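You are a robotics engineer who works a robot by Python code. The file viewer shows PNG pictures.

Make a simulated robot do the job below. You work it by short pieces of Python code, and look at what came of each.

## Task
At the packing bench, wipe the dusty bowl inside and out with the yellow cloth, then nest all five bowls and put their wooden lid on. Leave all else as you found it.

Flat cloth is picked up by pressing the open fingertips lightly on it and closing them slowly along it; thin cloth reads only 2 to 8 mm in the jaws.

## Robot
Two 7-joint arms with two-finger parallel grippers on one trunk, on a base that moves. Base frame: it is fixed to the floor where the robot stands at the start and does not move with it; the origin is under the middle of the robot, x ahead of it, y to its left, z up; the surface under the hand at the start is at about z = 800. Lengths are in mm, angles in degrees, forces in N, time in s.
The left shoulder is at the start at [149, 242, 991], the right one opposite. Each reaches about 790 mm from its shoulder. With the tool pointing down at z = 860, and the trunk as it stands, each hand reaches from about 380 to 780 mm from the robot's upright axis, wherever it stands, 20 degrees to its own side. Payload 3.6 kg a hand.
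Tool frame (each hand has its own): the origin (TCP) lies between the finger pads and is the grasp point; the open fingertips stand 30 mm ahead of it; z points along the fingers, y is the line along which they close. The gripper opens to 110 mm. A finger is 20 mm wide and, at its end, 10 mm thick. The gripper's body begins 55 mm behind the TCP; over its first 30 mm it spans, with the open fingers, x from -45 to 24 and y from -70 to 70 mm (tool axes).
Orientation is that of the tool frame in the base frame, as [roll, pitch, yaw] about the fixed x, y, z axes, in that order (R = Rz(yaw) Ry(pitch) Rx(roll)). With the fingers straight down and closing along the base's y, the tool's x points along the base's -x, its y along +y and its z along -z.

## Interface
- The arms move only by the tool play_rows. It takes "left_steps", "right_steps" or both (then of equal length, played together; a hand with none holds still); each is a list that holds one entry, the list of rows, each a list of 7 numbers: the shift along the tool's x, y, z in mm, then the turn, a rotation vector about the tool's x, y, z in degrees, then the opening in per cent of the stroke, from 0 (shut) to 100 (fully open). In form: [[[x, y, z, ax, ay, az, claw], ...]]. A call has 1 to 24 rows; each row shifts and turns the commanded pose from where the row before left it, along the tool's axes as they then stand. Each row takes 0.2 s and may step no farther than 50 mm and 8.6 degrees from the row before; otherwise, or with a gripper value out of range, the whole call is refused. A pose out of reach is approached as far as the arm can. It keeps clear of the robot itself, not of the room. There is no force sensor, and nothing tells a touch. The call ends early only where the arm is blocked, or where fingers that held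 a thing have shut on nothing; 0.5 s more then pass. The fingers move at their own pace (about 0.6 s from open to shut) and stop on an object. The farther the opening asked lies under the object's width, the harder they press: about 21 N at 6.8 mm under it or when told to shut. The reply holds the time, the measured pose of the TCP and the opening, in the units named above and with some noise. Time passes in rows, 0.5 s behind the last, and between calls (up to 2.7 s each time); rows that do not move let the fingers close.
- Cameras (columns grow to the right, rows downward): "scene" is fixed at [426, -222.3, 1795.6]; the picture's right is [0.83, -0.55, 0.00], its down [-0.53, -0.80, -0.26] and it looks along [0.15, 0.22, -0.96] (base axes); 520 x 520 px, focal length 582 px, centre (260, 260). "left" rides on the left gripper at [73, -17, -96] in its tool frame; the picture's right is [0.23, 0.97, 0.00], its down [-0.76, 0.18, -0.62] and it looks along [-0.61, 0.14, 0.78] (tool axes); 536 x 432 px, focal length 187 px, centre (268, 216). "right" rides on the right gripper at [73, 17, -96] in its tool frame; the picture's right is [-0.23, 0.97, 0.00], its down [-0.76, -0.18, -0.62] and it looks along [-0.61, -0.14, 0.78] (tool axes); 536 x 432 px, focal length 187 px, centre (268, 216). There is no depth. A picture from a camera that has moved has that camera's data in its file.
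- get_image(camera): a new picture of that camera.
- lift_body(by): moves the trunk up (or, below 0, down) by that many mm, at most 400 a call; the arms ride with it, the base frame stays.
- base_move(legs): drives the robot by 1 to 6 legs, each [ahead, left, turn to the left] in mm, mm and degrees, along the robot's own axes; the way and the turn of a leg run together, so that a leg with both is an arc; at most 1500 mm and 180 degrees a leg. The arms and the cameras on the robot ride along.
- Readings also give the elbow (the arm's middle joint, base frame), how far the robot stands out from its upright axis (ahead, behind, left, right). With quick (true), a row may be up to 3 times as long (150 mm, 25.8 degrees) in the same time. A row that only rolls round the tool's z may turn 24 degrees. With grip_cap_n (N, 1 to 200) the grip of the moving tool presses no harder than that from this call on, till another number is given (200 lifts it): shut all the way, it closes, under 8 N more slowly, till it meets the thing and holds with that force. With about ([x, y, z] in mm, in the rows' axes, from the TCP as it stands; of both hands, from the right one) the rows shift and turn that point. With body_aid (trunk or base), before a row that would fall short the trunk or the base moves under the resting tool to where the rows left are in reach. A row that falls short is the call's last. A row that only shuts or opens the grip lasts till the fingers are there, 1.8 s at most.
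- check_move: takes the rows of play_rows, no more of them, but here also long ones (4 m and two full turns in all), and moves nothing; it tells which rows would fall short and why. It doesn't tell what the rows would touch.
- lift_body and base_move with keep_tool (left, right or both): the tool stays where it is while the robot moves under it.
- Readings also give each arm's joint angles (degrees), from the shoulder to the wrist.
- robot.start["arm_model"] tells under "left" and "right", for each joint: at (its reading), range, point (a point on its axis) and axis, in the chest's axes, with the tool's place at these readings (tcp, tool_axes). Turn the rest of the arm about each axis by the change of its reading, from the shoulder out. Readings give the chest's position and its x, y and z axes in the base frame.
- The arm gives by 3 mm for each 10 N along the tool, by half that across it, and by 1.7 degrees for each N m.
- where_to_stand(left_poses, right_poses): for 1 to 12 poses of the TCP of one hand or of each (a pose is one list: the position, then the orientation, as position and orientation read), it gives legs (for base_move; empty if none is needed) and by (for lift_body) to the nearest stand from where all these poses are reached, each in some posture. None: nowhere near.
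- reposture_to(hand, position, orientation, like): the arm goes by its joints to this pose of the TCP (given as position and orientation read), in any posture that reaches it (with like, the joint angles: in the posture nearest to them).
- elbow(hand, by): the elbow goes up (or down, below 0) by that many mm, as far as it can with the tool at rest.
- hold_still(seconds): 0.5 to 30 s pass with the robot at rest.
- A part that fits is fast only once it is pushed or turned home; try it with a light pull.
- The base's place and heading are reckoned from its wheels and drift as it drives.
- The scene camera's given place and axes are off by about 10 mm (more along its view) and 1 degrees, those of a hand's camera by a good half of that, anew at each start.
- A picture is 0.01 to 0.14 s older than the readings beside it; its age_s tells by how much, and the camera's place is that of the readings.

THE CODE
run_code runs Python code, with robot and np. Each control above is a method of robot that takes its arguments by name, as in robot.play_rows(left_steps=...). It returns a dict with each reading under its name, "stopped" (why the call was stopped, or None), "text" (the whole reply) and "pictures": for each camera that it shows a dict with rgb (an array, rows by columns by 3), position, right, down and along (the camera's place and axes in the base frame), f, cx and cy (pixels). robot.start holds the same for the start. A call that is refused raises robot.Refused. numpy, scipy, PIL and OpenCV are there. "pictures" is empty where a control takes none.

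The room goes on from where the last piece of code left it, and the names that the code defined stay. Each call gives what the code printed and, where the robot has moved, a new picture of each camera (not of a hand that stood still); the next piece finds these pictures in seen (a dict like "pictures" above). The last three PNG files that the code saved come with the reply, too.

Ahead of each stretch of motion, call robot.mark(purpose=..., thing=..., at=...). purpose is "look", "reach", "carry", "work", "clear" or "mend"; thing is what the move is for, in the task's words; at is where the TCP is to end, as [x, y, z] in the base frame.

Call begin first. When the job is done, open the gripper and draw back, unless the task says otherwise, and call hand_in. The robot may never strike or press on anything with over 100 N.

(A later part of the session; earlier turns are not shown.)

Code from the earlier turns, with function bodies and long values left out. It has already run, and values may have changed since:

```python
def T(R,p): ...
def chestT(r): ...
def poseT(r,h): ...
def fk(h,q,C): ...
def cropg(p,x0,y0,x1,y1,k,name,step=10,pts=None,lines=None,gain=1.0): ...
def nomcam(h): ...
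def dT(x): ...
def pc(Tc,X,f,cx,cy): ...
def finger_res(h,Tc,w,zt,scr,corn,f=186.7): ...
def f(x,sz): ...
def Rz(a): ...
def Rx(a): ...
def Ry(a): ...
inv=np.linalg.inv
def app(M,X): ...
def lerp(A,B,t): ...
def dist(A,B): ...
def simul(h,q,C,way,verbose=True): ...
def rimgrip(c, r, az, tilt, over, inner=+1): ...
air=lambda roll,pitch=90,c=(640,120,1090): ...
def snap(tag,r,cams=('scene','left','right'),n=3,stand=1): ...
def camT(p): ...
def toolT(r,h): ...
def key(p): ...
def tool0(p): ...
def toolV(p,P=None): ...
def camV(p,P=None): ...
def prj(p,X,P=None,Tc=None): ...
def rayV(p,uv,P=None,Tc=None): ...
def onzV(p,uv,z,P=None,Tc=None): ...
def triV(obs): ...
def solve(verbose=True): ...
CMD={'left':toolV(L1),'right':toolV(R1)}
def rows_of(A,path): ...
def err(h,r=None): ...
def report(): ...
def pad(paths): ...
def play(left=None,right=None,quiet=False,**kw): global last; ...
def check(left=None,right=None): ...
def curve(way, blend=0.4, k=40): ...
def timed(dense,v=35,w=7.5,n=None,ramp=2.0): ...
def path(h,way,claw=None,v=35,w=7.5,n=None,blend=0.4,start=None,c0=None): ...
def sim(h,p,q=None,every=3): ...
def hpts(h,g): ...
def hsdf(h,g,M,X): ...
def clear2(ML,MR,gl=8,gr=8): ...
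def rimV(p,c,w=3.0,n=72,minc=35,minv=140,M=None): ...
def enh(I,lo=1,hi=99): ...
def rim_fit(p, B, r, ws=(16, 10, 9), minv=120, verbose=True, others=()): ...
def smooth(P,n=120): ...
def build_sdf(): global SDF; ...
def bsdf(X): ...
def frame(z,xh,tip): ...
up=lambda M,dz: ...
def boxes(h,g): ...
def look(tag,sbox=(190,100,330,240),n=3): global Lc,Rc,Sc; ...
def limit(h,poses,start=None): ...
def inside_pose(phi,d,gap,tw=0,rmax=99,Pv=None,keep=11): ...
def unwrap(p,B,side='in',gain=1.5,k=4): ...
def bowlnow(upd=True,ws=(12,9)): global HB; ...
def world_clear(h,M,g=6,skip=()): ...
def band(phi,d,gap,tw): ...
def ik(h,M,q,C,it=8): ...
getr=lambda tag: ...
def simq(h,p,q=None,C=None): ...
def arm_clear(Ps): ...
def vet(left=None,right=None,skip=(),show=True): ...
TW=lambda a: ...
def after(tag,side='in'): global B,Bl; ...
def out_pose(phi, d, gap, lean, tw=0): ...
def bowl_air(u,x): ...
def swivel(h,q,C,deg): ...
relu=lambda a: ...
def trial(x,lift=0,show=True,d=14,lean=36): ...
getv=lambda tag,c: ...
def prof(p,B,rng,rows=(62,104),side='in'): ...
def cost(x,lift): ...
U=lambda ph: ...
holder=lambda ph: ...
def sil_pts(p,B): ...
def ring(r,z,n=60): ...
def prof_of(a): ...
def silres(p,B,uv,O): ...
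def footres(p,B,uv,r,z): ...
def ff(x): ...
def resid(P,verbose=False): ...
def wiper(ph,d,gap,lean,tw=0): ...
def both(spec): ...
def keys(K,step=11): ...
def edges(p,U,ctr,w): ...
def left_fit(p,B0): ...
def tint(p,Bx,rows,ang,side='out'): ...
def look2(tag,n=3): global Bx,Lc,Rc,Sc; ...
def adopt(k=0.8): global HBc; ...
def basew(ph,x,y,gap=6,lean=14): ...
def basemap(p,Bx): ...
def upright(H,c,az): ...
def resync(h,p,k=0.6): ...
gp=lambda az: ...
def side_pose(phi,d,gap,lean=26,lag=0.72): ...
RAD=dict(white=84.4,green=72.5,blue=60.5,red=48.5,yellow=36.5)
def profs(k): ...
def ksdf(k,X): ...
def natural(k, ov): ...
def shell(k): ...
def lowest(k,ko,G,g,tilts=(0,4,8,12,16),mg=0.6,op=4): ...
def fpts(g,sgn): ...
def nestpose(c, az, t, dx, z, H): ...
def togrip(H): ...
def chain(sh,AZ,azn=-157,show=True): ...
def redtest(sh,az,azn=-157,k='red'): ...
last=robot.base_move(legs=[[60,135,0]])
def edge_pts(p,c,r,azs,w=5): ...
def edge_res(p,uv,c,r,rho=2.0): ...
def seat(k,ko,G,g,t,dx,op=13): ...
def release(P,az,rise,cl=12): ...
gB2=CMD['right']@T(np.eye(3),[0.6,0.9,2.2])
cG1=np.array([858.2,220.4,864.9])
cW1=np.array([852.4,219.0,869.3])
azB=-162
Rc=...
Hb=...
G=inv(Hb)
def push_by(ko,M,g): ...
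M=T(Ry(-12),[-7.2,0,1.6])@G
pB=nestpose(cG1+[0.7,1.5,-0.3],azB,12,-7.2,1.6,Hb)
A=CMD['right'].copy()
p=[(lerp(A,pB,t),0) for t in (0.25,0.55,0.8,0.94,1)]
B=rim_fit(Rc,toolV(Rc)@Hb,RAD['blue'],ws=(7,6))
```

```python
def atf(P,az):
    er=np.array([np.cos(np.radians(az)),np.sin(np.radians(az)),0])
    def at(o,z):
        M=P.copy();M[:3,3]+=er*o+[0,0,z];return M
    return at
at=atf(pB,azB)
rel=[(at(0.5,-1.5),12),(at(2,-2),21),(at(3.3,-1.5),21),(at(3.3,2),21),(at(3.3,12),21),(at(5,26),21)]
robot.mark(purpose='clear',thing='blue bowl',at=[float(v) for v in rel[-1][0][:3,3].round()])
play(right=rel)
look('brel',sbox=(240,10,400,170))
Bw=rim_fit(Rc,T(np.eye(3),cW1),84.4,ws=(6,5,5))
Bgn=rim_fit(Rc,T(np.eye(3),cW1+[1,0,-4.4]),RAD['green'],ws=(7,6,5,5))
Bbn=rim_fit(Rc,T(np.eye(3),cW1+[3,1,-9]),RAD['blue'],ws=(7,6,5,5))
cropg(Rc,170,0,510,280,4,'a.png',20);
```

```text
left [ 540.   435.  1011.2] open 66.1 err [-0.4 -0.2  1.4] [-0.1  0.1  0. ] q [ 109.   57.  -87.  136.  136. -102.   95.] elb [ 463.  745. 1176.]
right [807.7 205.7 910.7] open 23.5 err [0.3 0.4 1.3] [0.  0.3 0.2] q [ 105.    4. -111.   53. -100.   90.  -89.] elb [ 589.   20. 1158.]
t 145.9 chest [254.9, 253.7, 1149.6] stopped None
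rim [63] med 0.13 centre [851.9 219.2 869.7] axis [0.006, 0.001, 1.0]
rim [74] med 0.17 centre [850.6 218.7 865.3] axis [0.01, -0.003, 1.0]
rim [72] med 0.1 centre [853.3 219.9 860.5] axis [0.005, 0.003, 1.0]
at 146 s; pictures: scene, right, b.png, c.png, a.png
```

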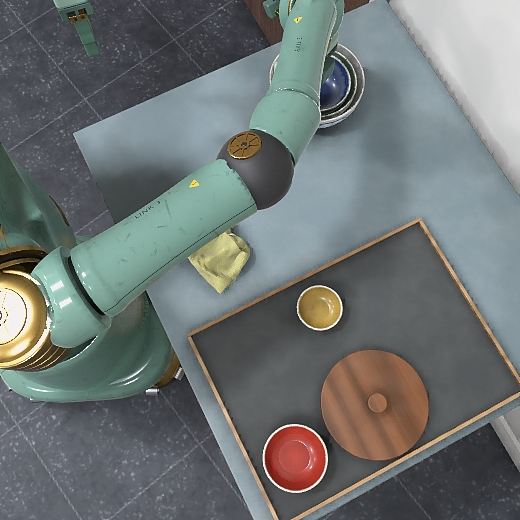

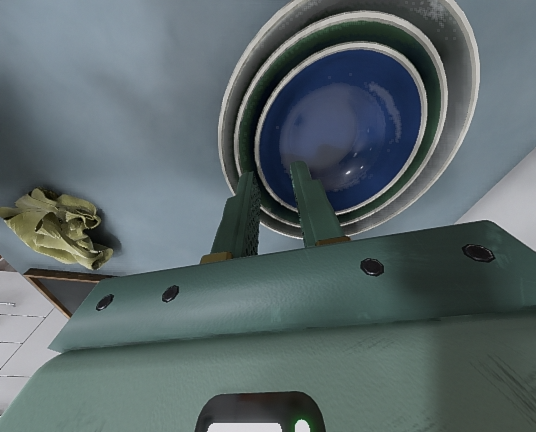

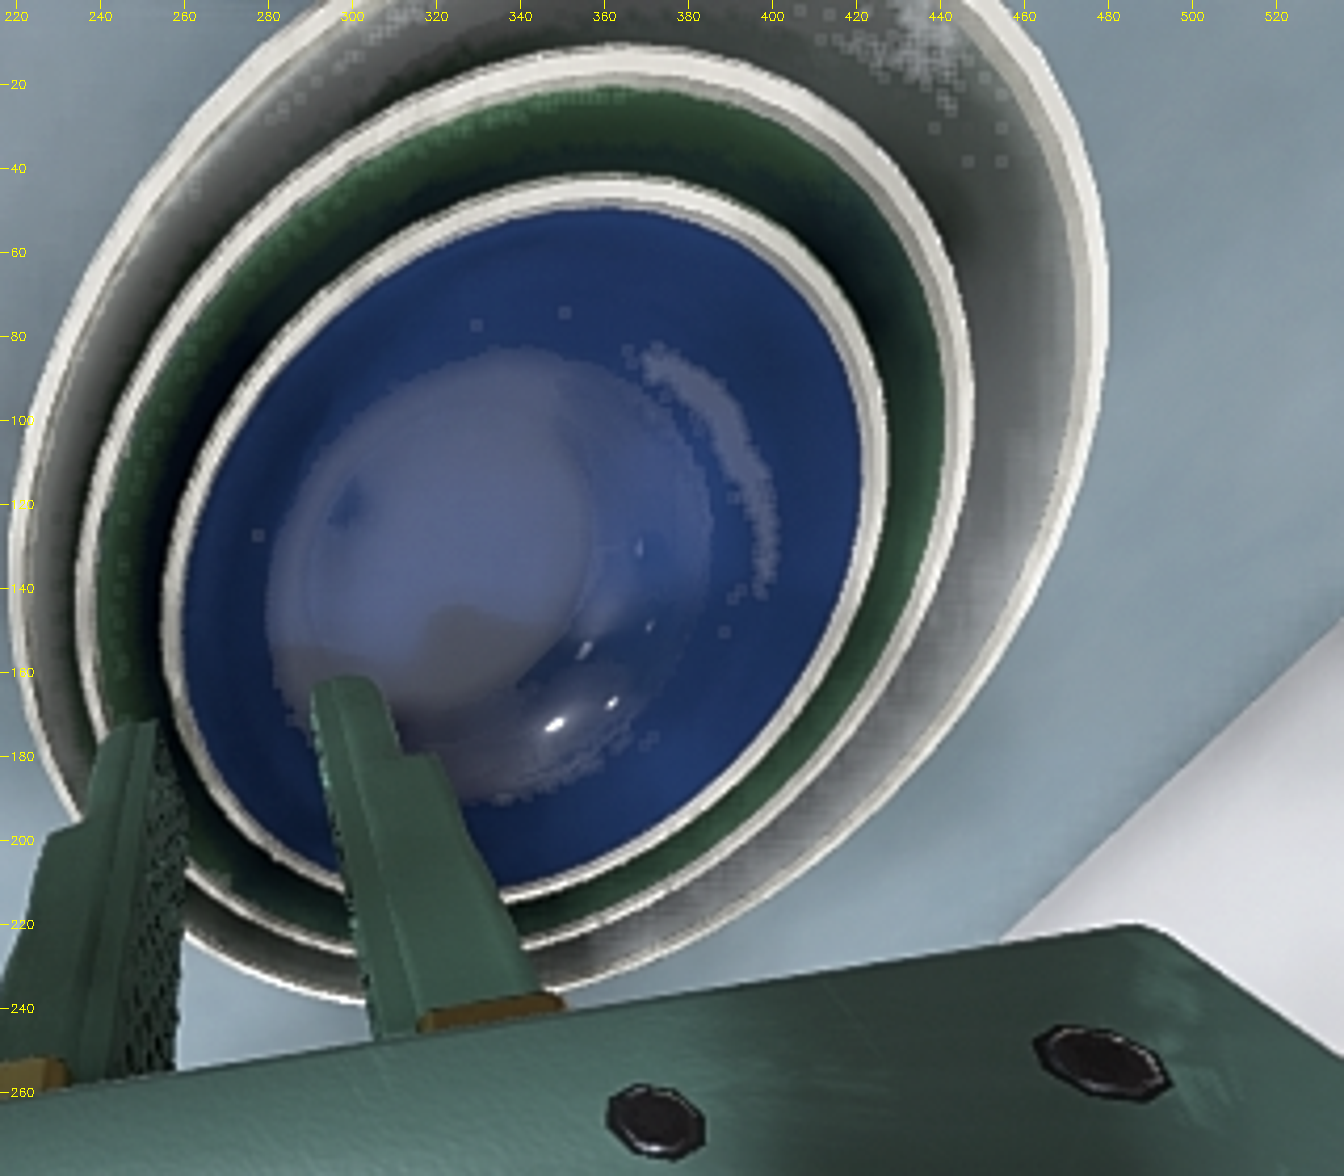

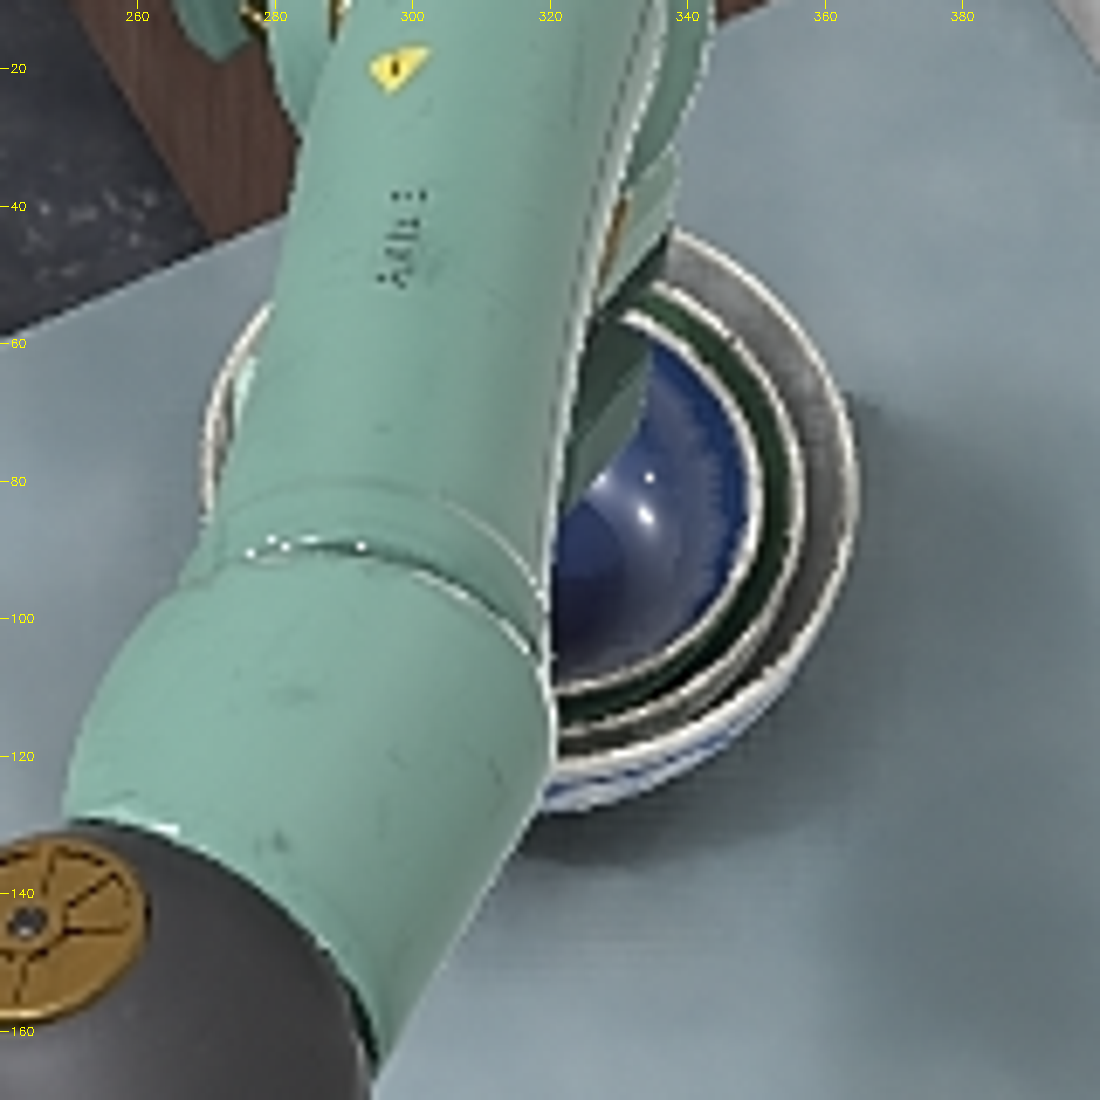

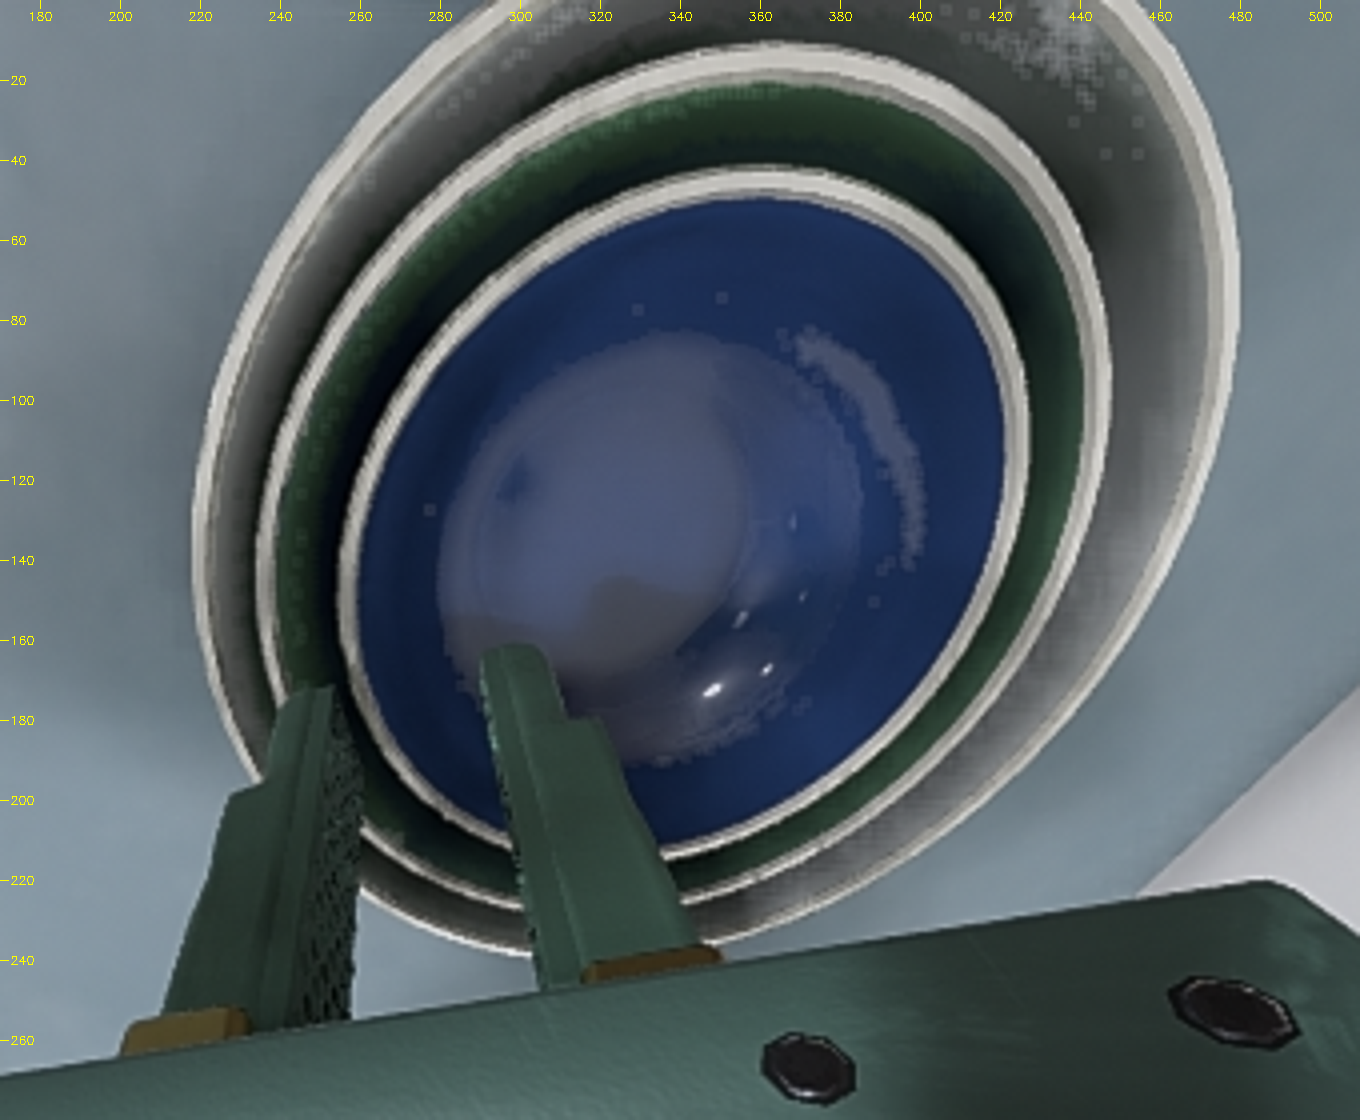

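```python
cW1=np.array([852.2,219.1,869.5]);cG1=np.array([850.9,218.6,865.1]);cB1=np.array([853.6,219.8,860.4])
cr=np.array([454.8,-296.3,847.4])
gR=rimgrip(cr,48.4,-168,13,22)
A=up(CMD['right'],22);A[:2,3]+=[-20,-30]
preR=gR@T(np.eye(3),[0,0,-70]);mid=lerp(A,preR,0.62);mid[:2,3]+=[25,-25]
stopR=gR@T(np.eye(3),[0,0,-34])
p=path('right',[A,mid,preR,stopR],claw=21,v=38)
print([M[:3,3].round().tolist() for M,c in p])
ok=vet(right=p,skip=('green',));check(right=p+[(gR,21)])
S=simq('right',p+[(gR,21)]);print(S[-1][0].round())
```

```text
[[801.0, 196.0, 916.0], [789.0, 178.0, 926.0], [769.0, 148.0, 929.0], [748.0, 118.0, 930.0], [728.0, 88.0, 930.0], [707.0, 57.0, 930.0], [687.0, 27.0, 929.0], [666.0, -3.0, 929.0], [646.0, -33.0, 928.0], [625.0, -63.0, 928.0], [603.0, -92.0, 927.0], [581.0, -121.0, 927.0], [558.0, -150.0, 927.0], [533.0, -177.0, 926.0], [508.0, -203.0, 926.0], [481.0, -228.0, 925.0], [454.0, -252.0, 925.0], [427.0, -277.0, 923.0], [401.0, -301.0, 918.0], [396.0, -309.0, 900.0], [398.0, -308.0, 888.0]]
rows 21 hand-hand (np.float64(217.9), 'motor', 'cam', 0)
right ik 0.0 margins [40. 10. 21. 13. 32. 60. 26.] arm 174 red hand (12.3, 'red', 'f+') end elbow [  83. -222. 1065.]
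every row is in reach
[ 124.  136. -117.  119. -132.   93. -144.]
at 146 s; pictures: scene
```

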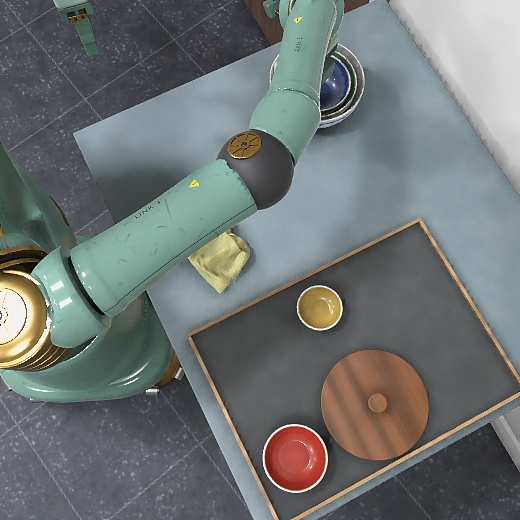

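```python
robot.mark(purpose='reach',thing='red bowl',at=[float(v) for v in gR[:3,3].round()])
if play(right=p):
    look('rpre',sbox=(240,10,400,170))
    Br=rim_fit(Rc,T(np.eye(3),cr),RAD['red'],ws=(12,8,7))
    cropg(Rc,0,0,536,432,2.4,'a.png',20);
```

```text
left [ 539.2  435.6 1010.5] open 66.1 err [-1.2  0.3  0.8] [-0.1 -0.   0. ] q [ 108.   57.  -87.  136.  136. -102.   95.] elb [ 463.  745. 1176.]
right [ 397.4 -309.   890.8] open 23.5 err [-1.  -0.6  2.7] [-0.   0.2  0.2] q [ 119.  136. -108.  121. -128.   97. -145.] elb [  79. -224. 1069.]
t 150.5 chest [254.1, 253.7, 1149.9] stopped None
rim [76] med 0.09 centre [ 455.3 -296.7  845.7] axis [0.007, 0.003, 1.0]
at 150 s; pictures: scene, right, b.png, c.png, a.png
```

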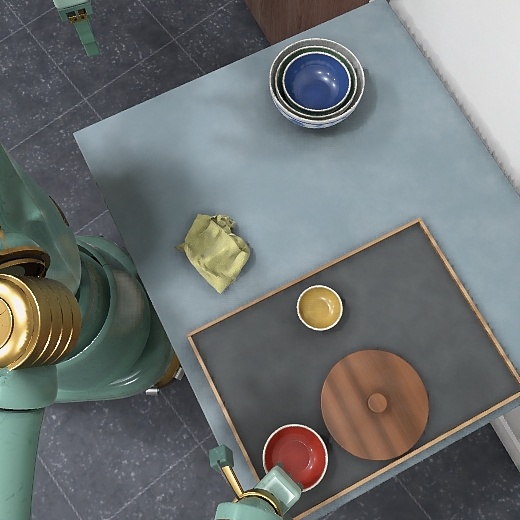

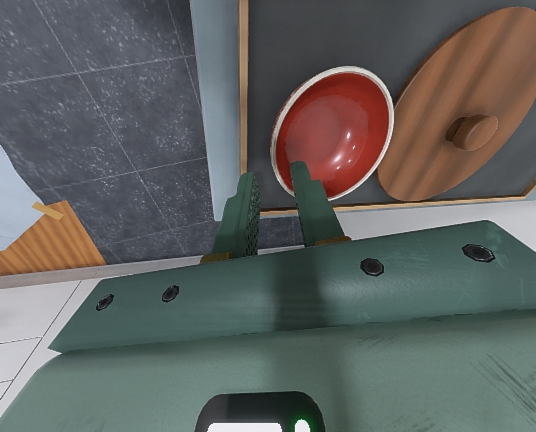

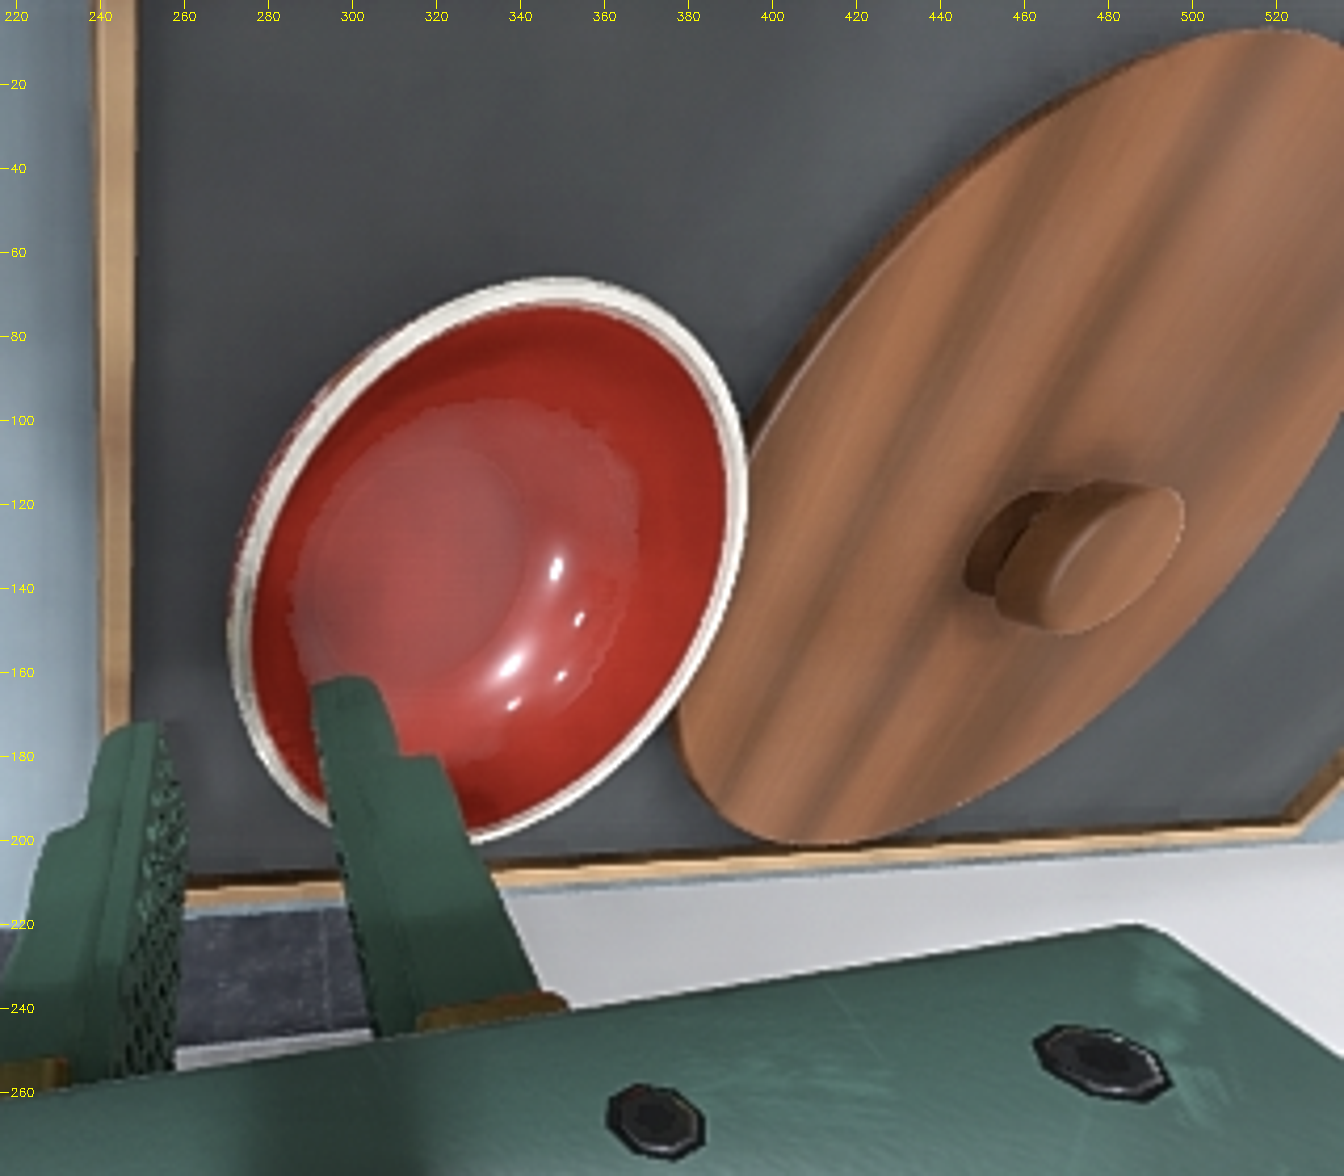

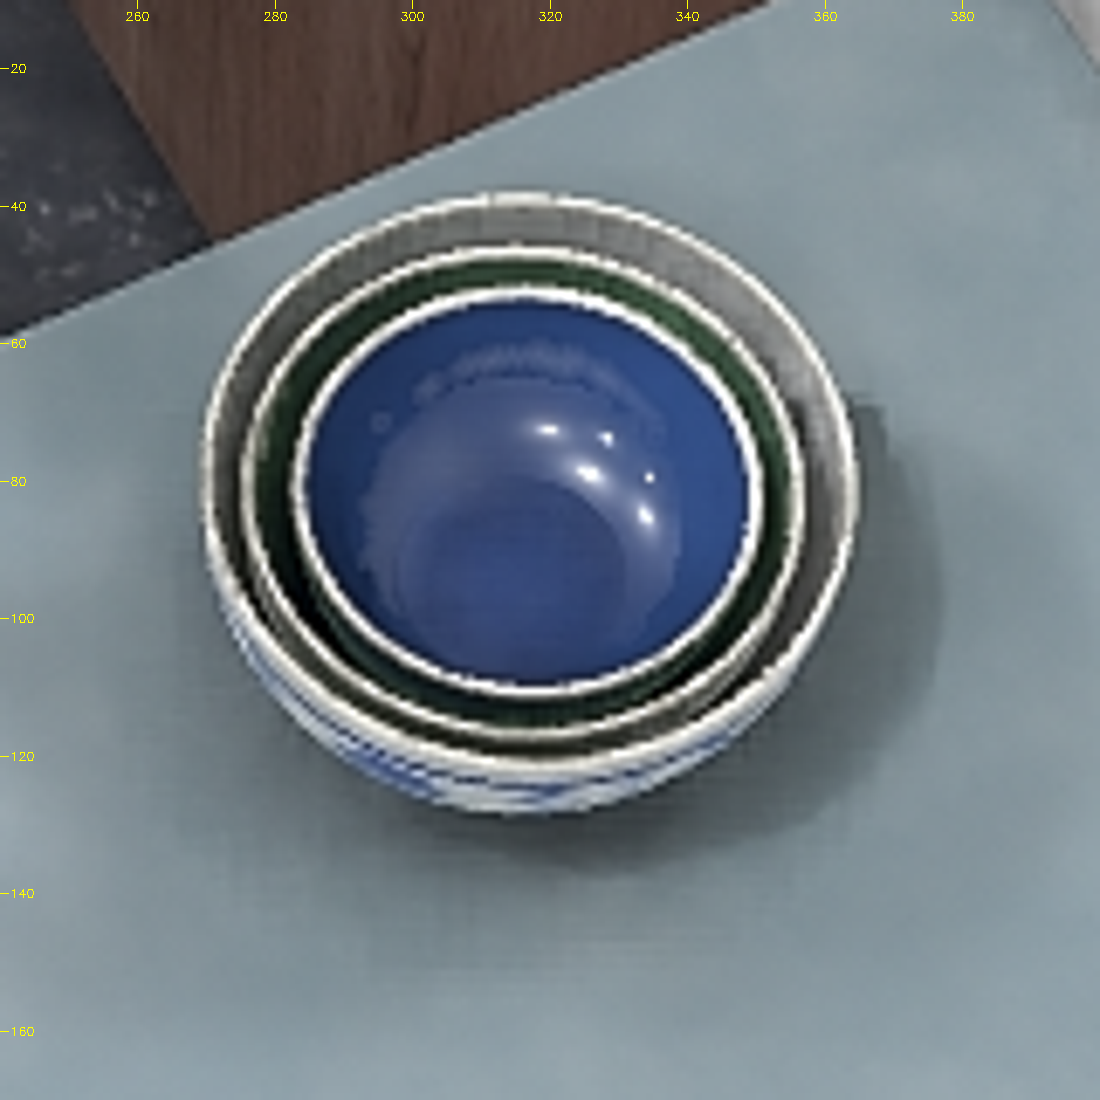

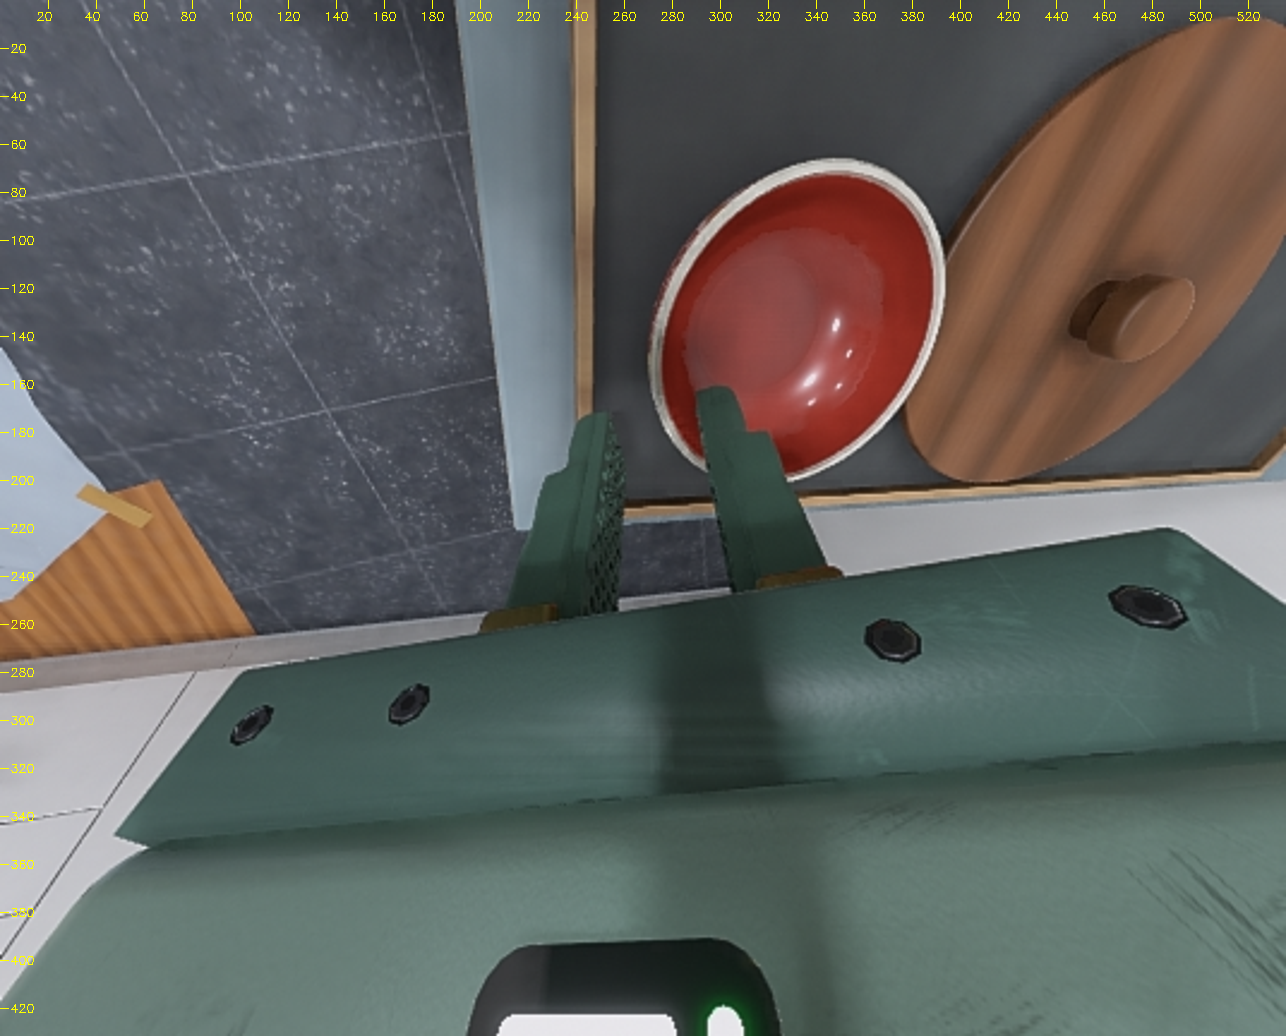

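```python
cr=np.array([455.3,-296.7,846.2])
gR=rimgrip(cr+[0.8,0.5,-2.3],48.4,-168,13,22)
A=CMD['right'].copy()
robot.mark(purpose='reach',thing='red bowl',at=[float(v) for v in gR[:3,3].round()])
play(right=[(lerp(A,gR,t),21) for t in (0.25,0.6,0.88,1)]+[(gR,12),(gR,0)])
Rc=snap('rgrip',last,cams=('right',))['right']
Br=rim_fit(Rc,T(np.eye(3),cr),RAD['red'])
Hr=togrip(inv(toolV(Rc))@Br);print(np.round(inv(Hr)[:3,3],1),np.degrees(np.arcsin(inv(Hr)[:2,2])))
cropg(Rc,216,0,536,280,4.2,'a.png',20)
if last['right_opening']>1.5 and last['right_opening']<9 and abs(inv(Hr)[2,3]-8)<3.5:
    robot.mark(purpose='carry',thing='red bowl',at=[817.,208.,880.])
    play(right=[(up(gR,z),0) for z in (4,12,24)])
    Rc=snap('rlift',last,cams=('right',))['right']
    B=rim_fit(Rc,toolV(Rc)@Hr,RAD['red'])
    Hr=togrip(inv(toolV(Rc))@B);print(np.round(inv(Hr)[:3,3],1),np.degrees(np.arcsin(inv(Hr)[:2,2])))
    cropg(Rc,216,0,536,280,4.2,'b.png',20)
```

```text
left [ 539.5  435.6 1010.3] open 66.1 err [-1.2  0.   0.6] [-0.1  0.1  0. ] q [ 109.   57.  -87.  136.  136. -102.   95.] elb [ 460.  743. 1175.]
right [ 405.3 -308.   855.6] open 3.7 err [-1.8 -1.4  4. ] [-0.  -0.2  0.1] q [ 118.  135. -115.  119. -127.   88. -141.] elb [  91. -226. 1072.]
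t 152.5 chest [253.7, 253.0, 1148.3] stopped None
rim [65] med 0.09 centre [ 452.3 -297.7  847.2] axis [0.015, 0.003, 1.0]
[48.3 -0.   7.9] [-14.    0.2]
left [ 539.6  435.5 1010.4] open 66.1 err [-1.1 -0.1  0.7] [-0.1  0.1  0. ] q [ 109.   57.  -87.  136.  136. -102.   95.] elb [ 460.  743. 1175.]
right [ 405.7 -307.8  876.7] open 3.5 err [-1.3 -1.3  1.4] [-0.   0.4  0.2] q [ 117.  134. -111.  120. -126.   92. -142.] elb [  91. -231. 1079.]
t 153.6 chest [253.9, 252.8, 1148.2] stopped None
rim [64] med 0.11 centre [ 452.9 -297.6  867.5] axis [0.041, 0.009, 0.999]
[48.3 -0.   7.6] [-15.    0.3]
at 154 s; pictures: scene, right, a.png, b.png
```

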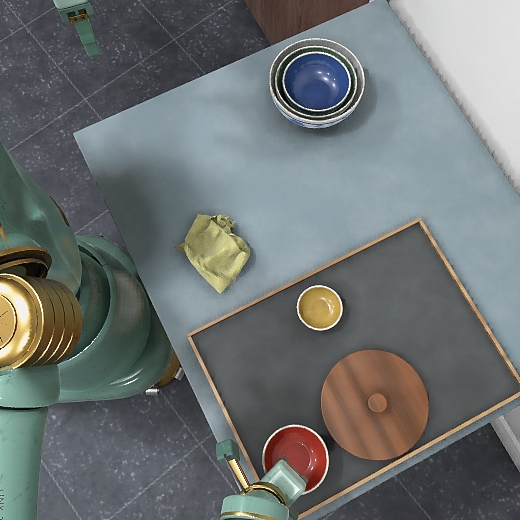

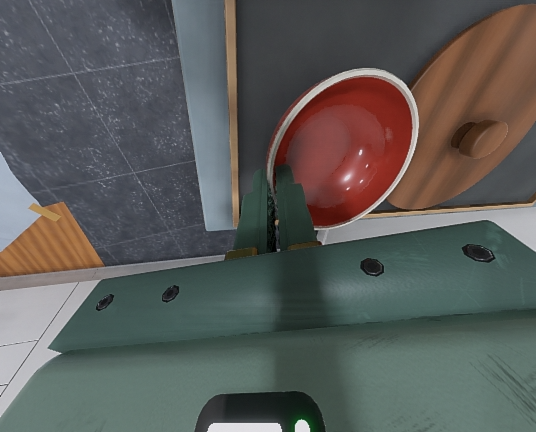

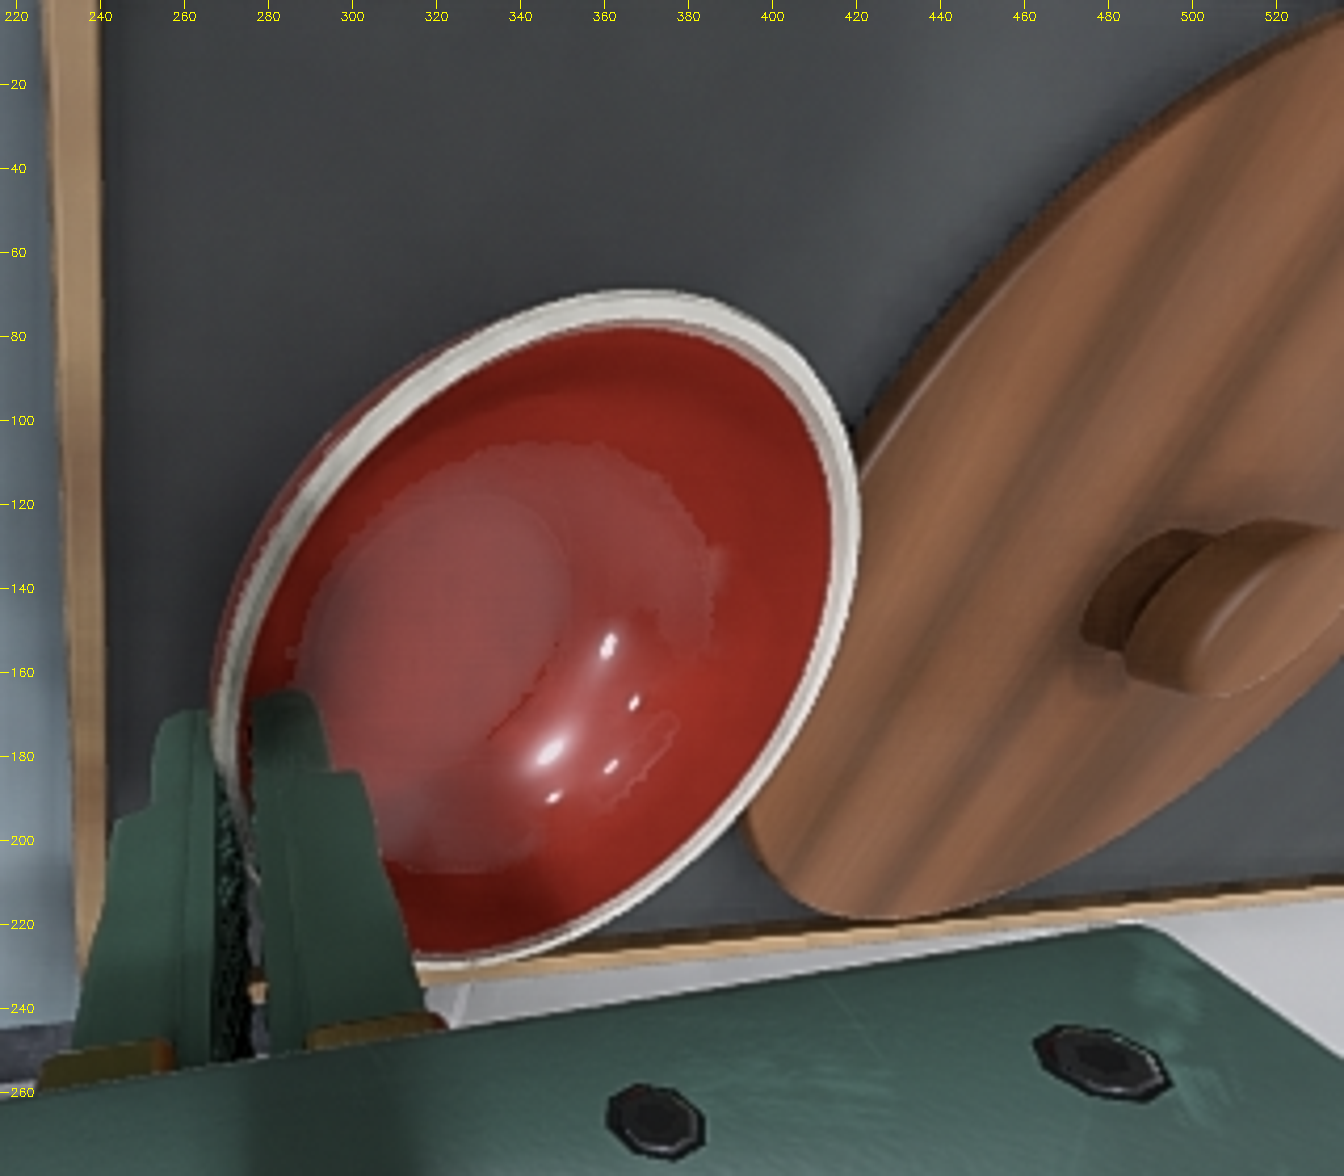

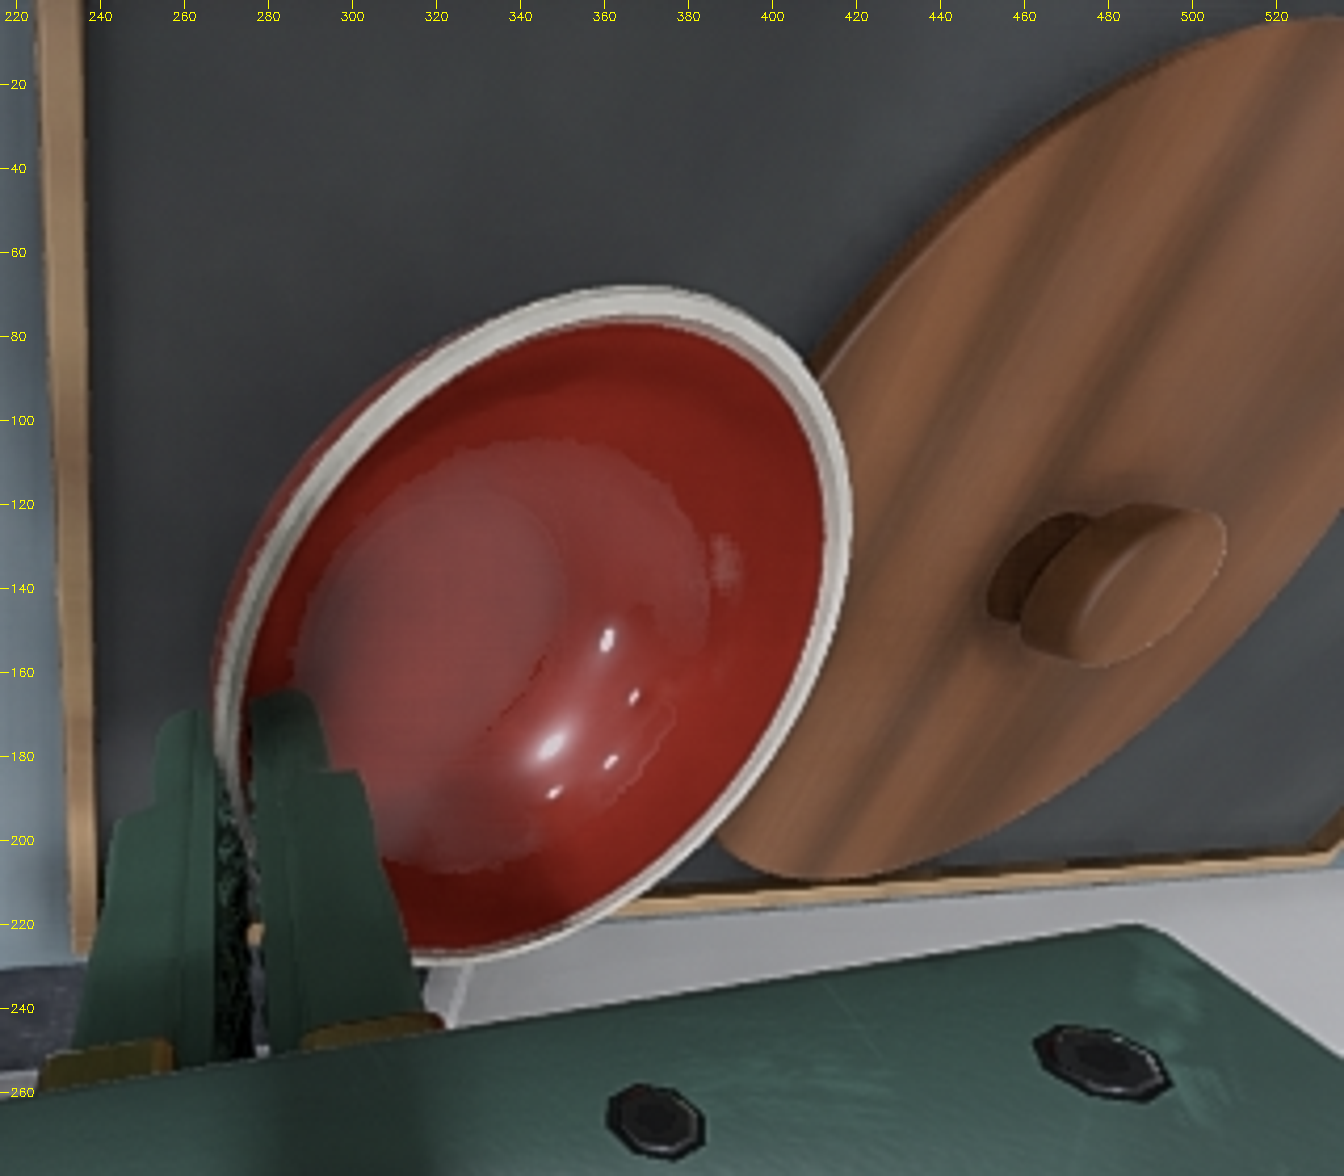

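```python
G=inv(Hr)
for t,dx in ((6,-6),(8,-6),(9,-6),(10,-6),(12,-7)):
    z=seat('red','blue',G,3.5,t,dx);M=T(Ry(-t),[dx,0,z])@G;print('   ',[(g,round(push_by('blue',M,g),1)) for g in (13,20,23)],'tip z',app(M,fpts(20,-1))[:,2].min().round(1))
tR,dxR=9,-6;zR=seat('red','blue',G,3.5,tR,dxR);azR=-160
pR=nestpose(cB1+[0.7,1.0,-0.5],azR,tR,dxR,zR,Hr)
A=up(gR,98);Bq=up(pR,74);mid=lerp(A,Bq,0.36);mid[:2,3]+=[25,-25]
p=path('right',[A,mid,Bq,up(pR,24)],claw=0,v=34)
for M,c in p:
    Y=app(M@Hr,shell('red'));print(M[:3,3].round(),'low',Y[:,2].min().round(),round(ksdf('white',Y-cW1).min(),1),round(ksdf('blue',Y-cB1).min(),1))
if vet(right=p,skip=('green','white','red')):
    robot.mark(purpose='carry',thing='red bowl',at=[float(v) for v in pR[:3,3].round()])
    play(right=p)
    look('rhov',sbox=(240,10,400,170))
    B=rim_fit(Rc,toolV(Rc)@Hr,RAD['red'],ws=(7,6))
    Hr=togrip(inv(toolV(Rc))@B);print(np.round(inv(Hr)[:3,3],1),np.degrees(np.arcsin(inv(Hr)[:2,2])))
    cropg(Rc,170,0,510,280,4,'b.png',20,pts=np.vstack([prj(Rc,ring(84.4,0)+cW1),prj(Rc,ring(RAD['blue'],0)+cB1)]))
```

```text
6 -6 z -1.6 foot gap 0.1 side gap 0.7 finger 2.7 -1.6 foot centre -1.9
    [(13, np.float64(1.8)), (20, np.float64(5.4)), (23, np.float64(6.9))] tip z -19.3
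8 -6 z -0.8 foot gap 0.1 side gap 1.1 finger 3.6 -1.0 foot centre -0.5
    [(13, np.float64(0.8)), (20, np.float64(4.5)), (23, np.float64(6.0))] tip z -16.3
9 -6 z -0.4 foot gap 0.1 side gap 1.3 finger 4.0 -0.5 foot centre 0.2
    [(13, np.float64(0.5)), (20, np.float64(4.0)), (23, np.float64(5.4))] tip z -14.8
10 -6 z 0.0 foot gap 0.2 side gap 1.5 finger 4.4 -0.2 foot centre 0.9
    [(13, np.float64(0.0)), (20, np.float64(3.7)), (23, np.float64(5.2))] tip z -13.3
12 -7 z 0.8 foot gap 0.3 side gap 1.2 finger 6.1 1.5 foot centre 1.2
    [(13, np.float64(-1.6)), (20, np.float64(1.8)), (23, np.float64(3.3))] tip z -10.3
9 -6 z -0.4 foot gap 0.1 side gap 1.3 finger 4.0 -0.5 foot centre 0.2
[ 407. -307.  887.] low 837.0 213.2 237.2
[ 407. -307.  910.] low 860.0 213.2 237.2
[ 417. -297.  938.] low 888.0 214.0 238.6
[ 441. -275.  947.] low 896.0 214.9 239.7
[ 466. -252.  949.] low 898.0 215.1 240.0
[ 491. -229.  949.] low 898.0 215.1 239.9
[ 516. -206.  949.] low 898.0 215.0 239.8
[ 540. -181.  949.] low 897.0 214.9 239.8
[ 562. -156.  949.] low 897.0 214.9 239.7
[ 584. -129.  949.] low 896.0 214.8 239.6
[ 605. -103.  949.] low 895.0 214.8 239.6
[625. -75. 949.] low 895.0 206.3 233.0
[645. -47. 949.] low 894.0 173.4 200.1
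[665. -19. 949.] low 894.0 140.8 167.5
[684.   9. 949.] low 893.0 108.8 135.5
[703.  37. 949.] low 893.0 78.2 104.6
[722.  66. 949.] low 892.0 50.2 75.5
[741.  94. 949.] low 892.0 28.5 50.1
[760. 122. 948.] low 890.0 19.5 30.8
[779. 151. 946.] low 888.0 20.3 26.8
[797. 179. 942.] low 884.0 31.3 26.8
[815. 206. 932.] low 874.0 37.6 26.7
[816. 207. 910.] low 851.0 27.2 10.6
[816. 207. 899.] low 840.0 24.3 5.5
rows 24 hand-hand (np.float64(215.8), 'motor', 'cam', 21)
right ik 0.0 margins [49. 13. 34. 13. 37. 61. 30.] arm 160 white hand (78.6, 'yellow', 'f-') end elbow [ 587.    9. 1142.]
left [ 540.6  435.2 1010.3] open 66.1 err [ 0.1 -0.2  0.6] [-0.1  0.1  0. ] q [ 108.   57.  -86.  136.  136. -103.   96.] elb [ 464.  743. 1173.]
right [812.8 205.5 900.1] open 3.5 err [-3.  -1.6  1.8] [0.2 0.2 0.3] q [ 101.    7. -104.   57. -110.   88.  -85.] elb [ 591.    5. 1143.]
t 159.1 chest [255.2, 253.1, 1149.2] stopped None
rim [71] med 0.14 centre [857.7 221.7 885.5] axis [0.154, 0.059, 0.986]
[48.5  0.   7.3] [-15.4  -0. ]
at 159 s; pictures: scene, right, a.png, c.png, b.png
```

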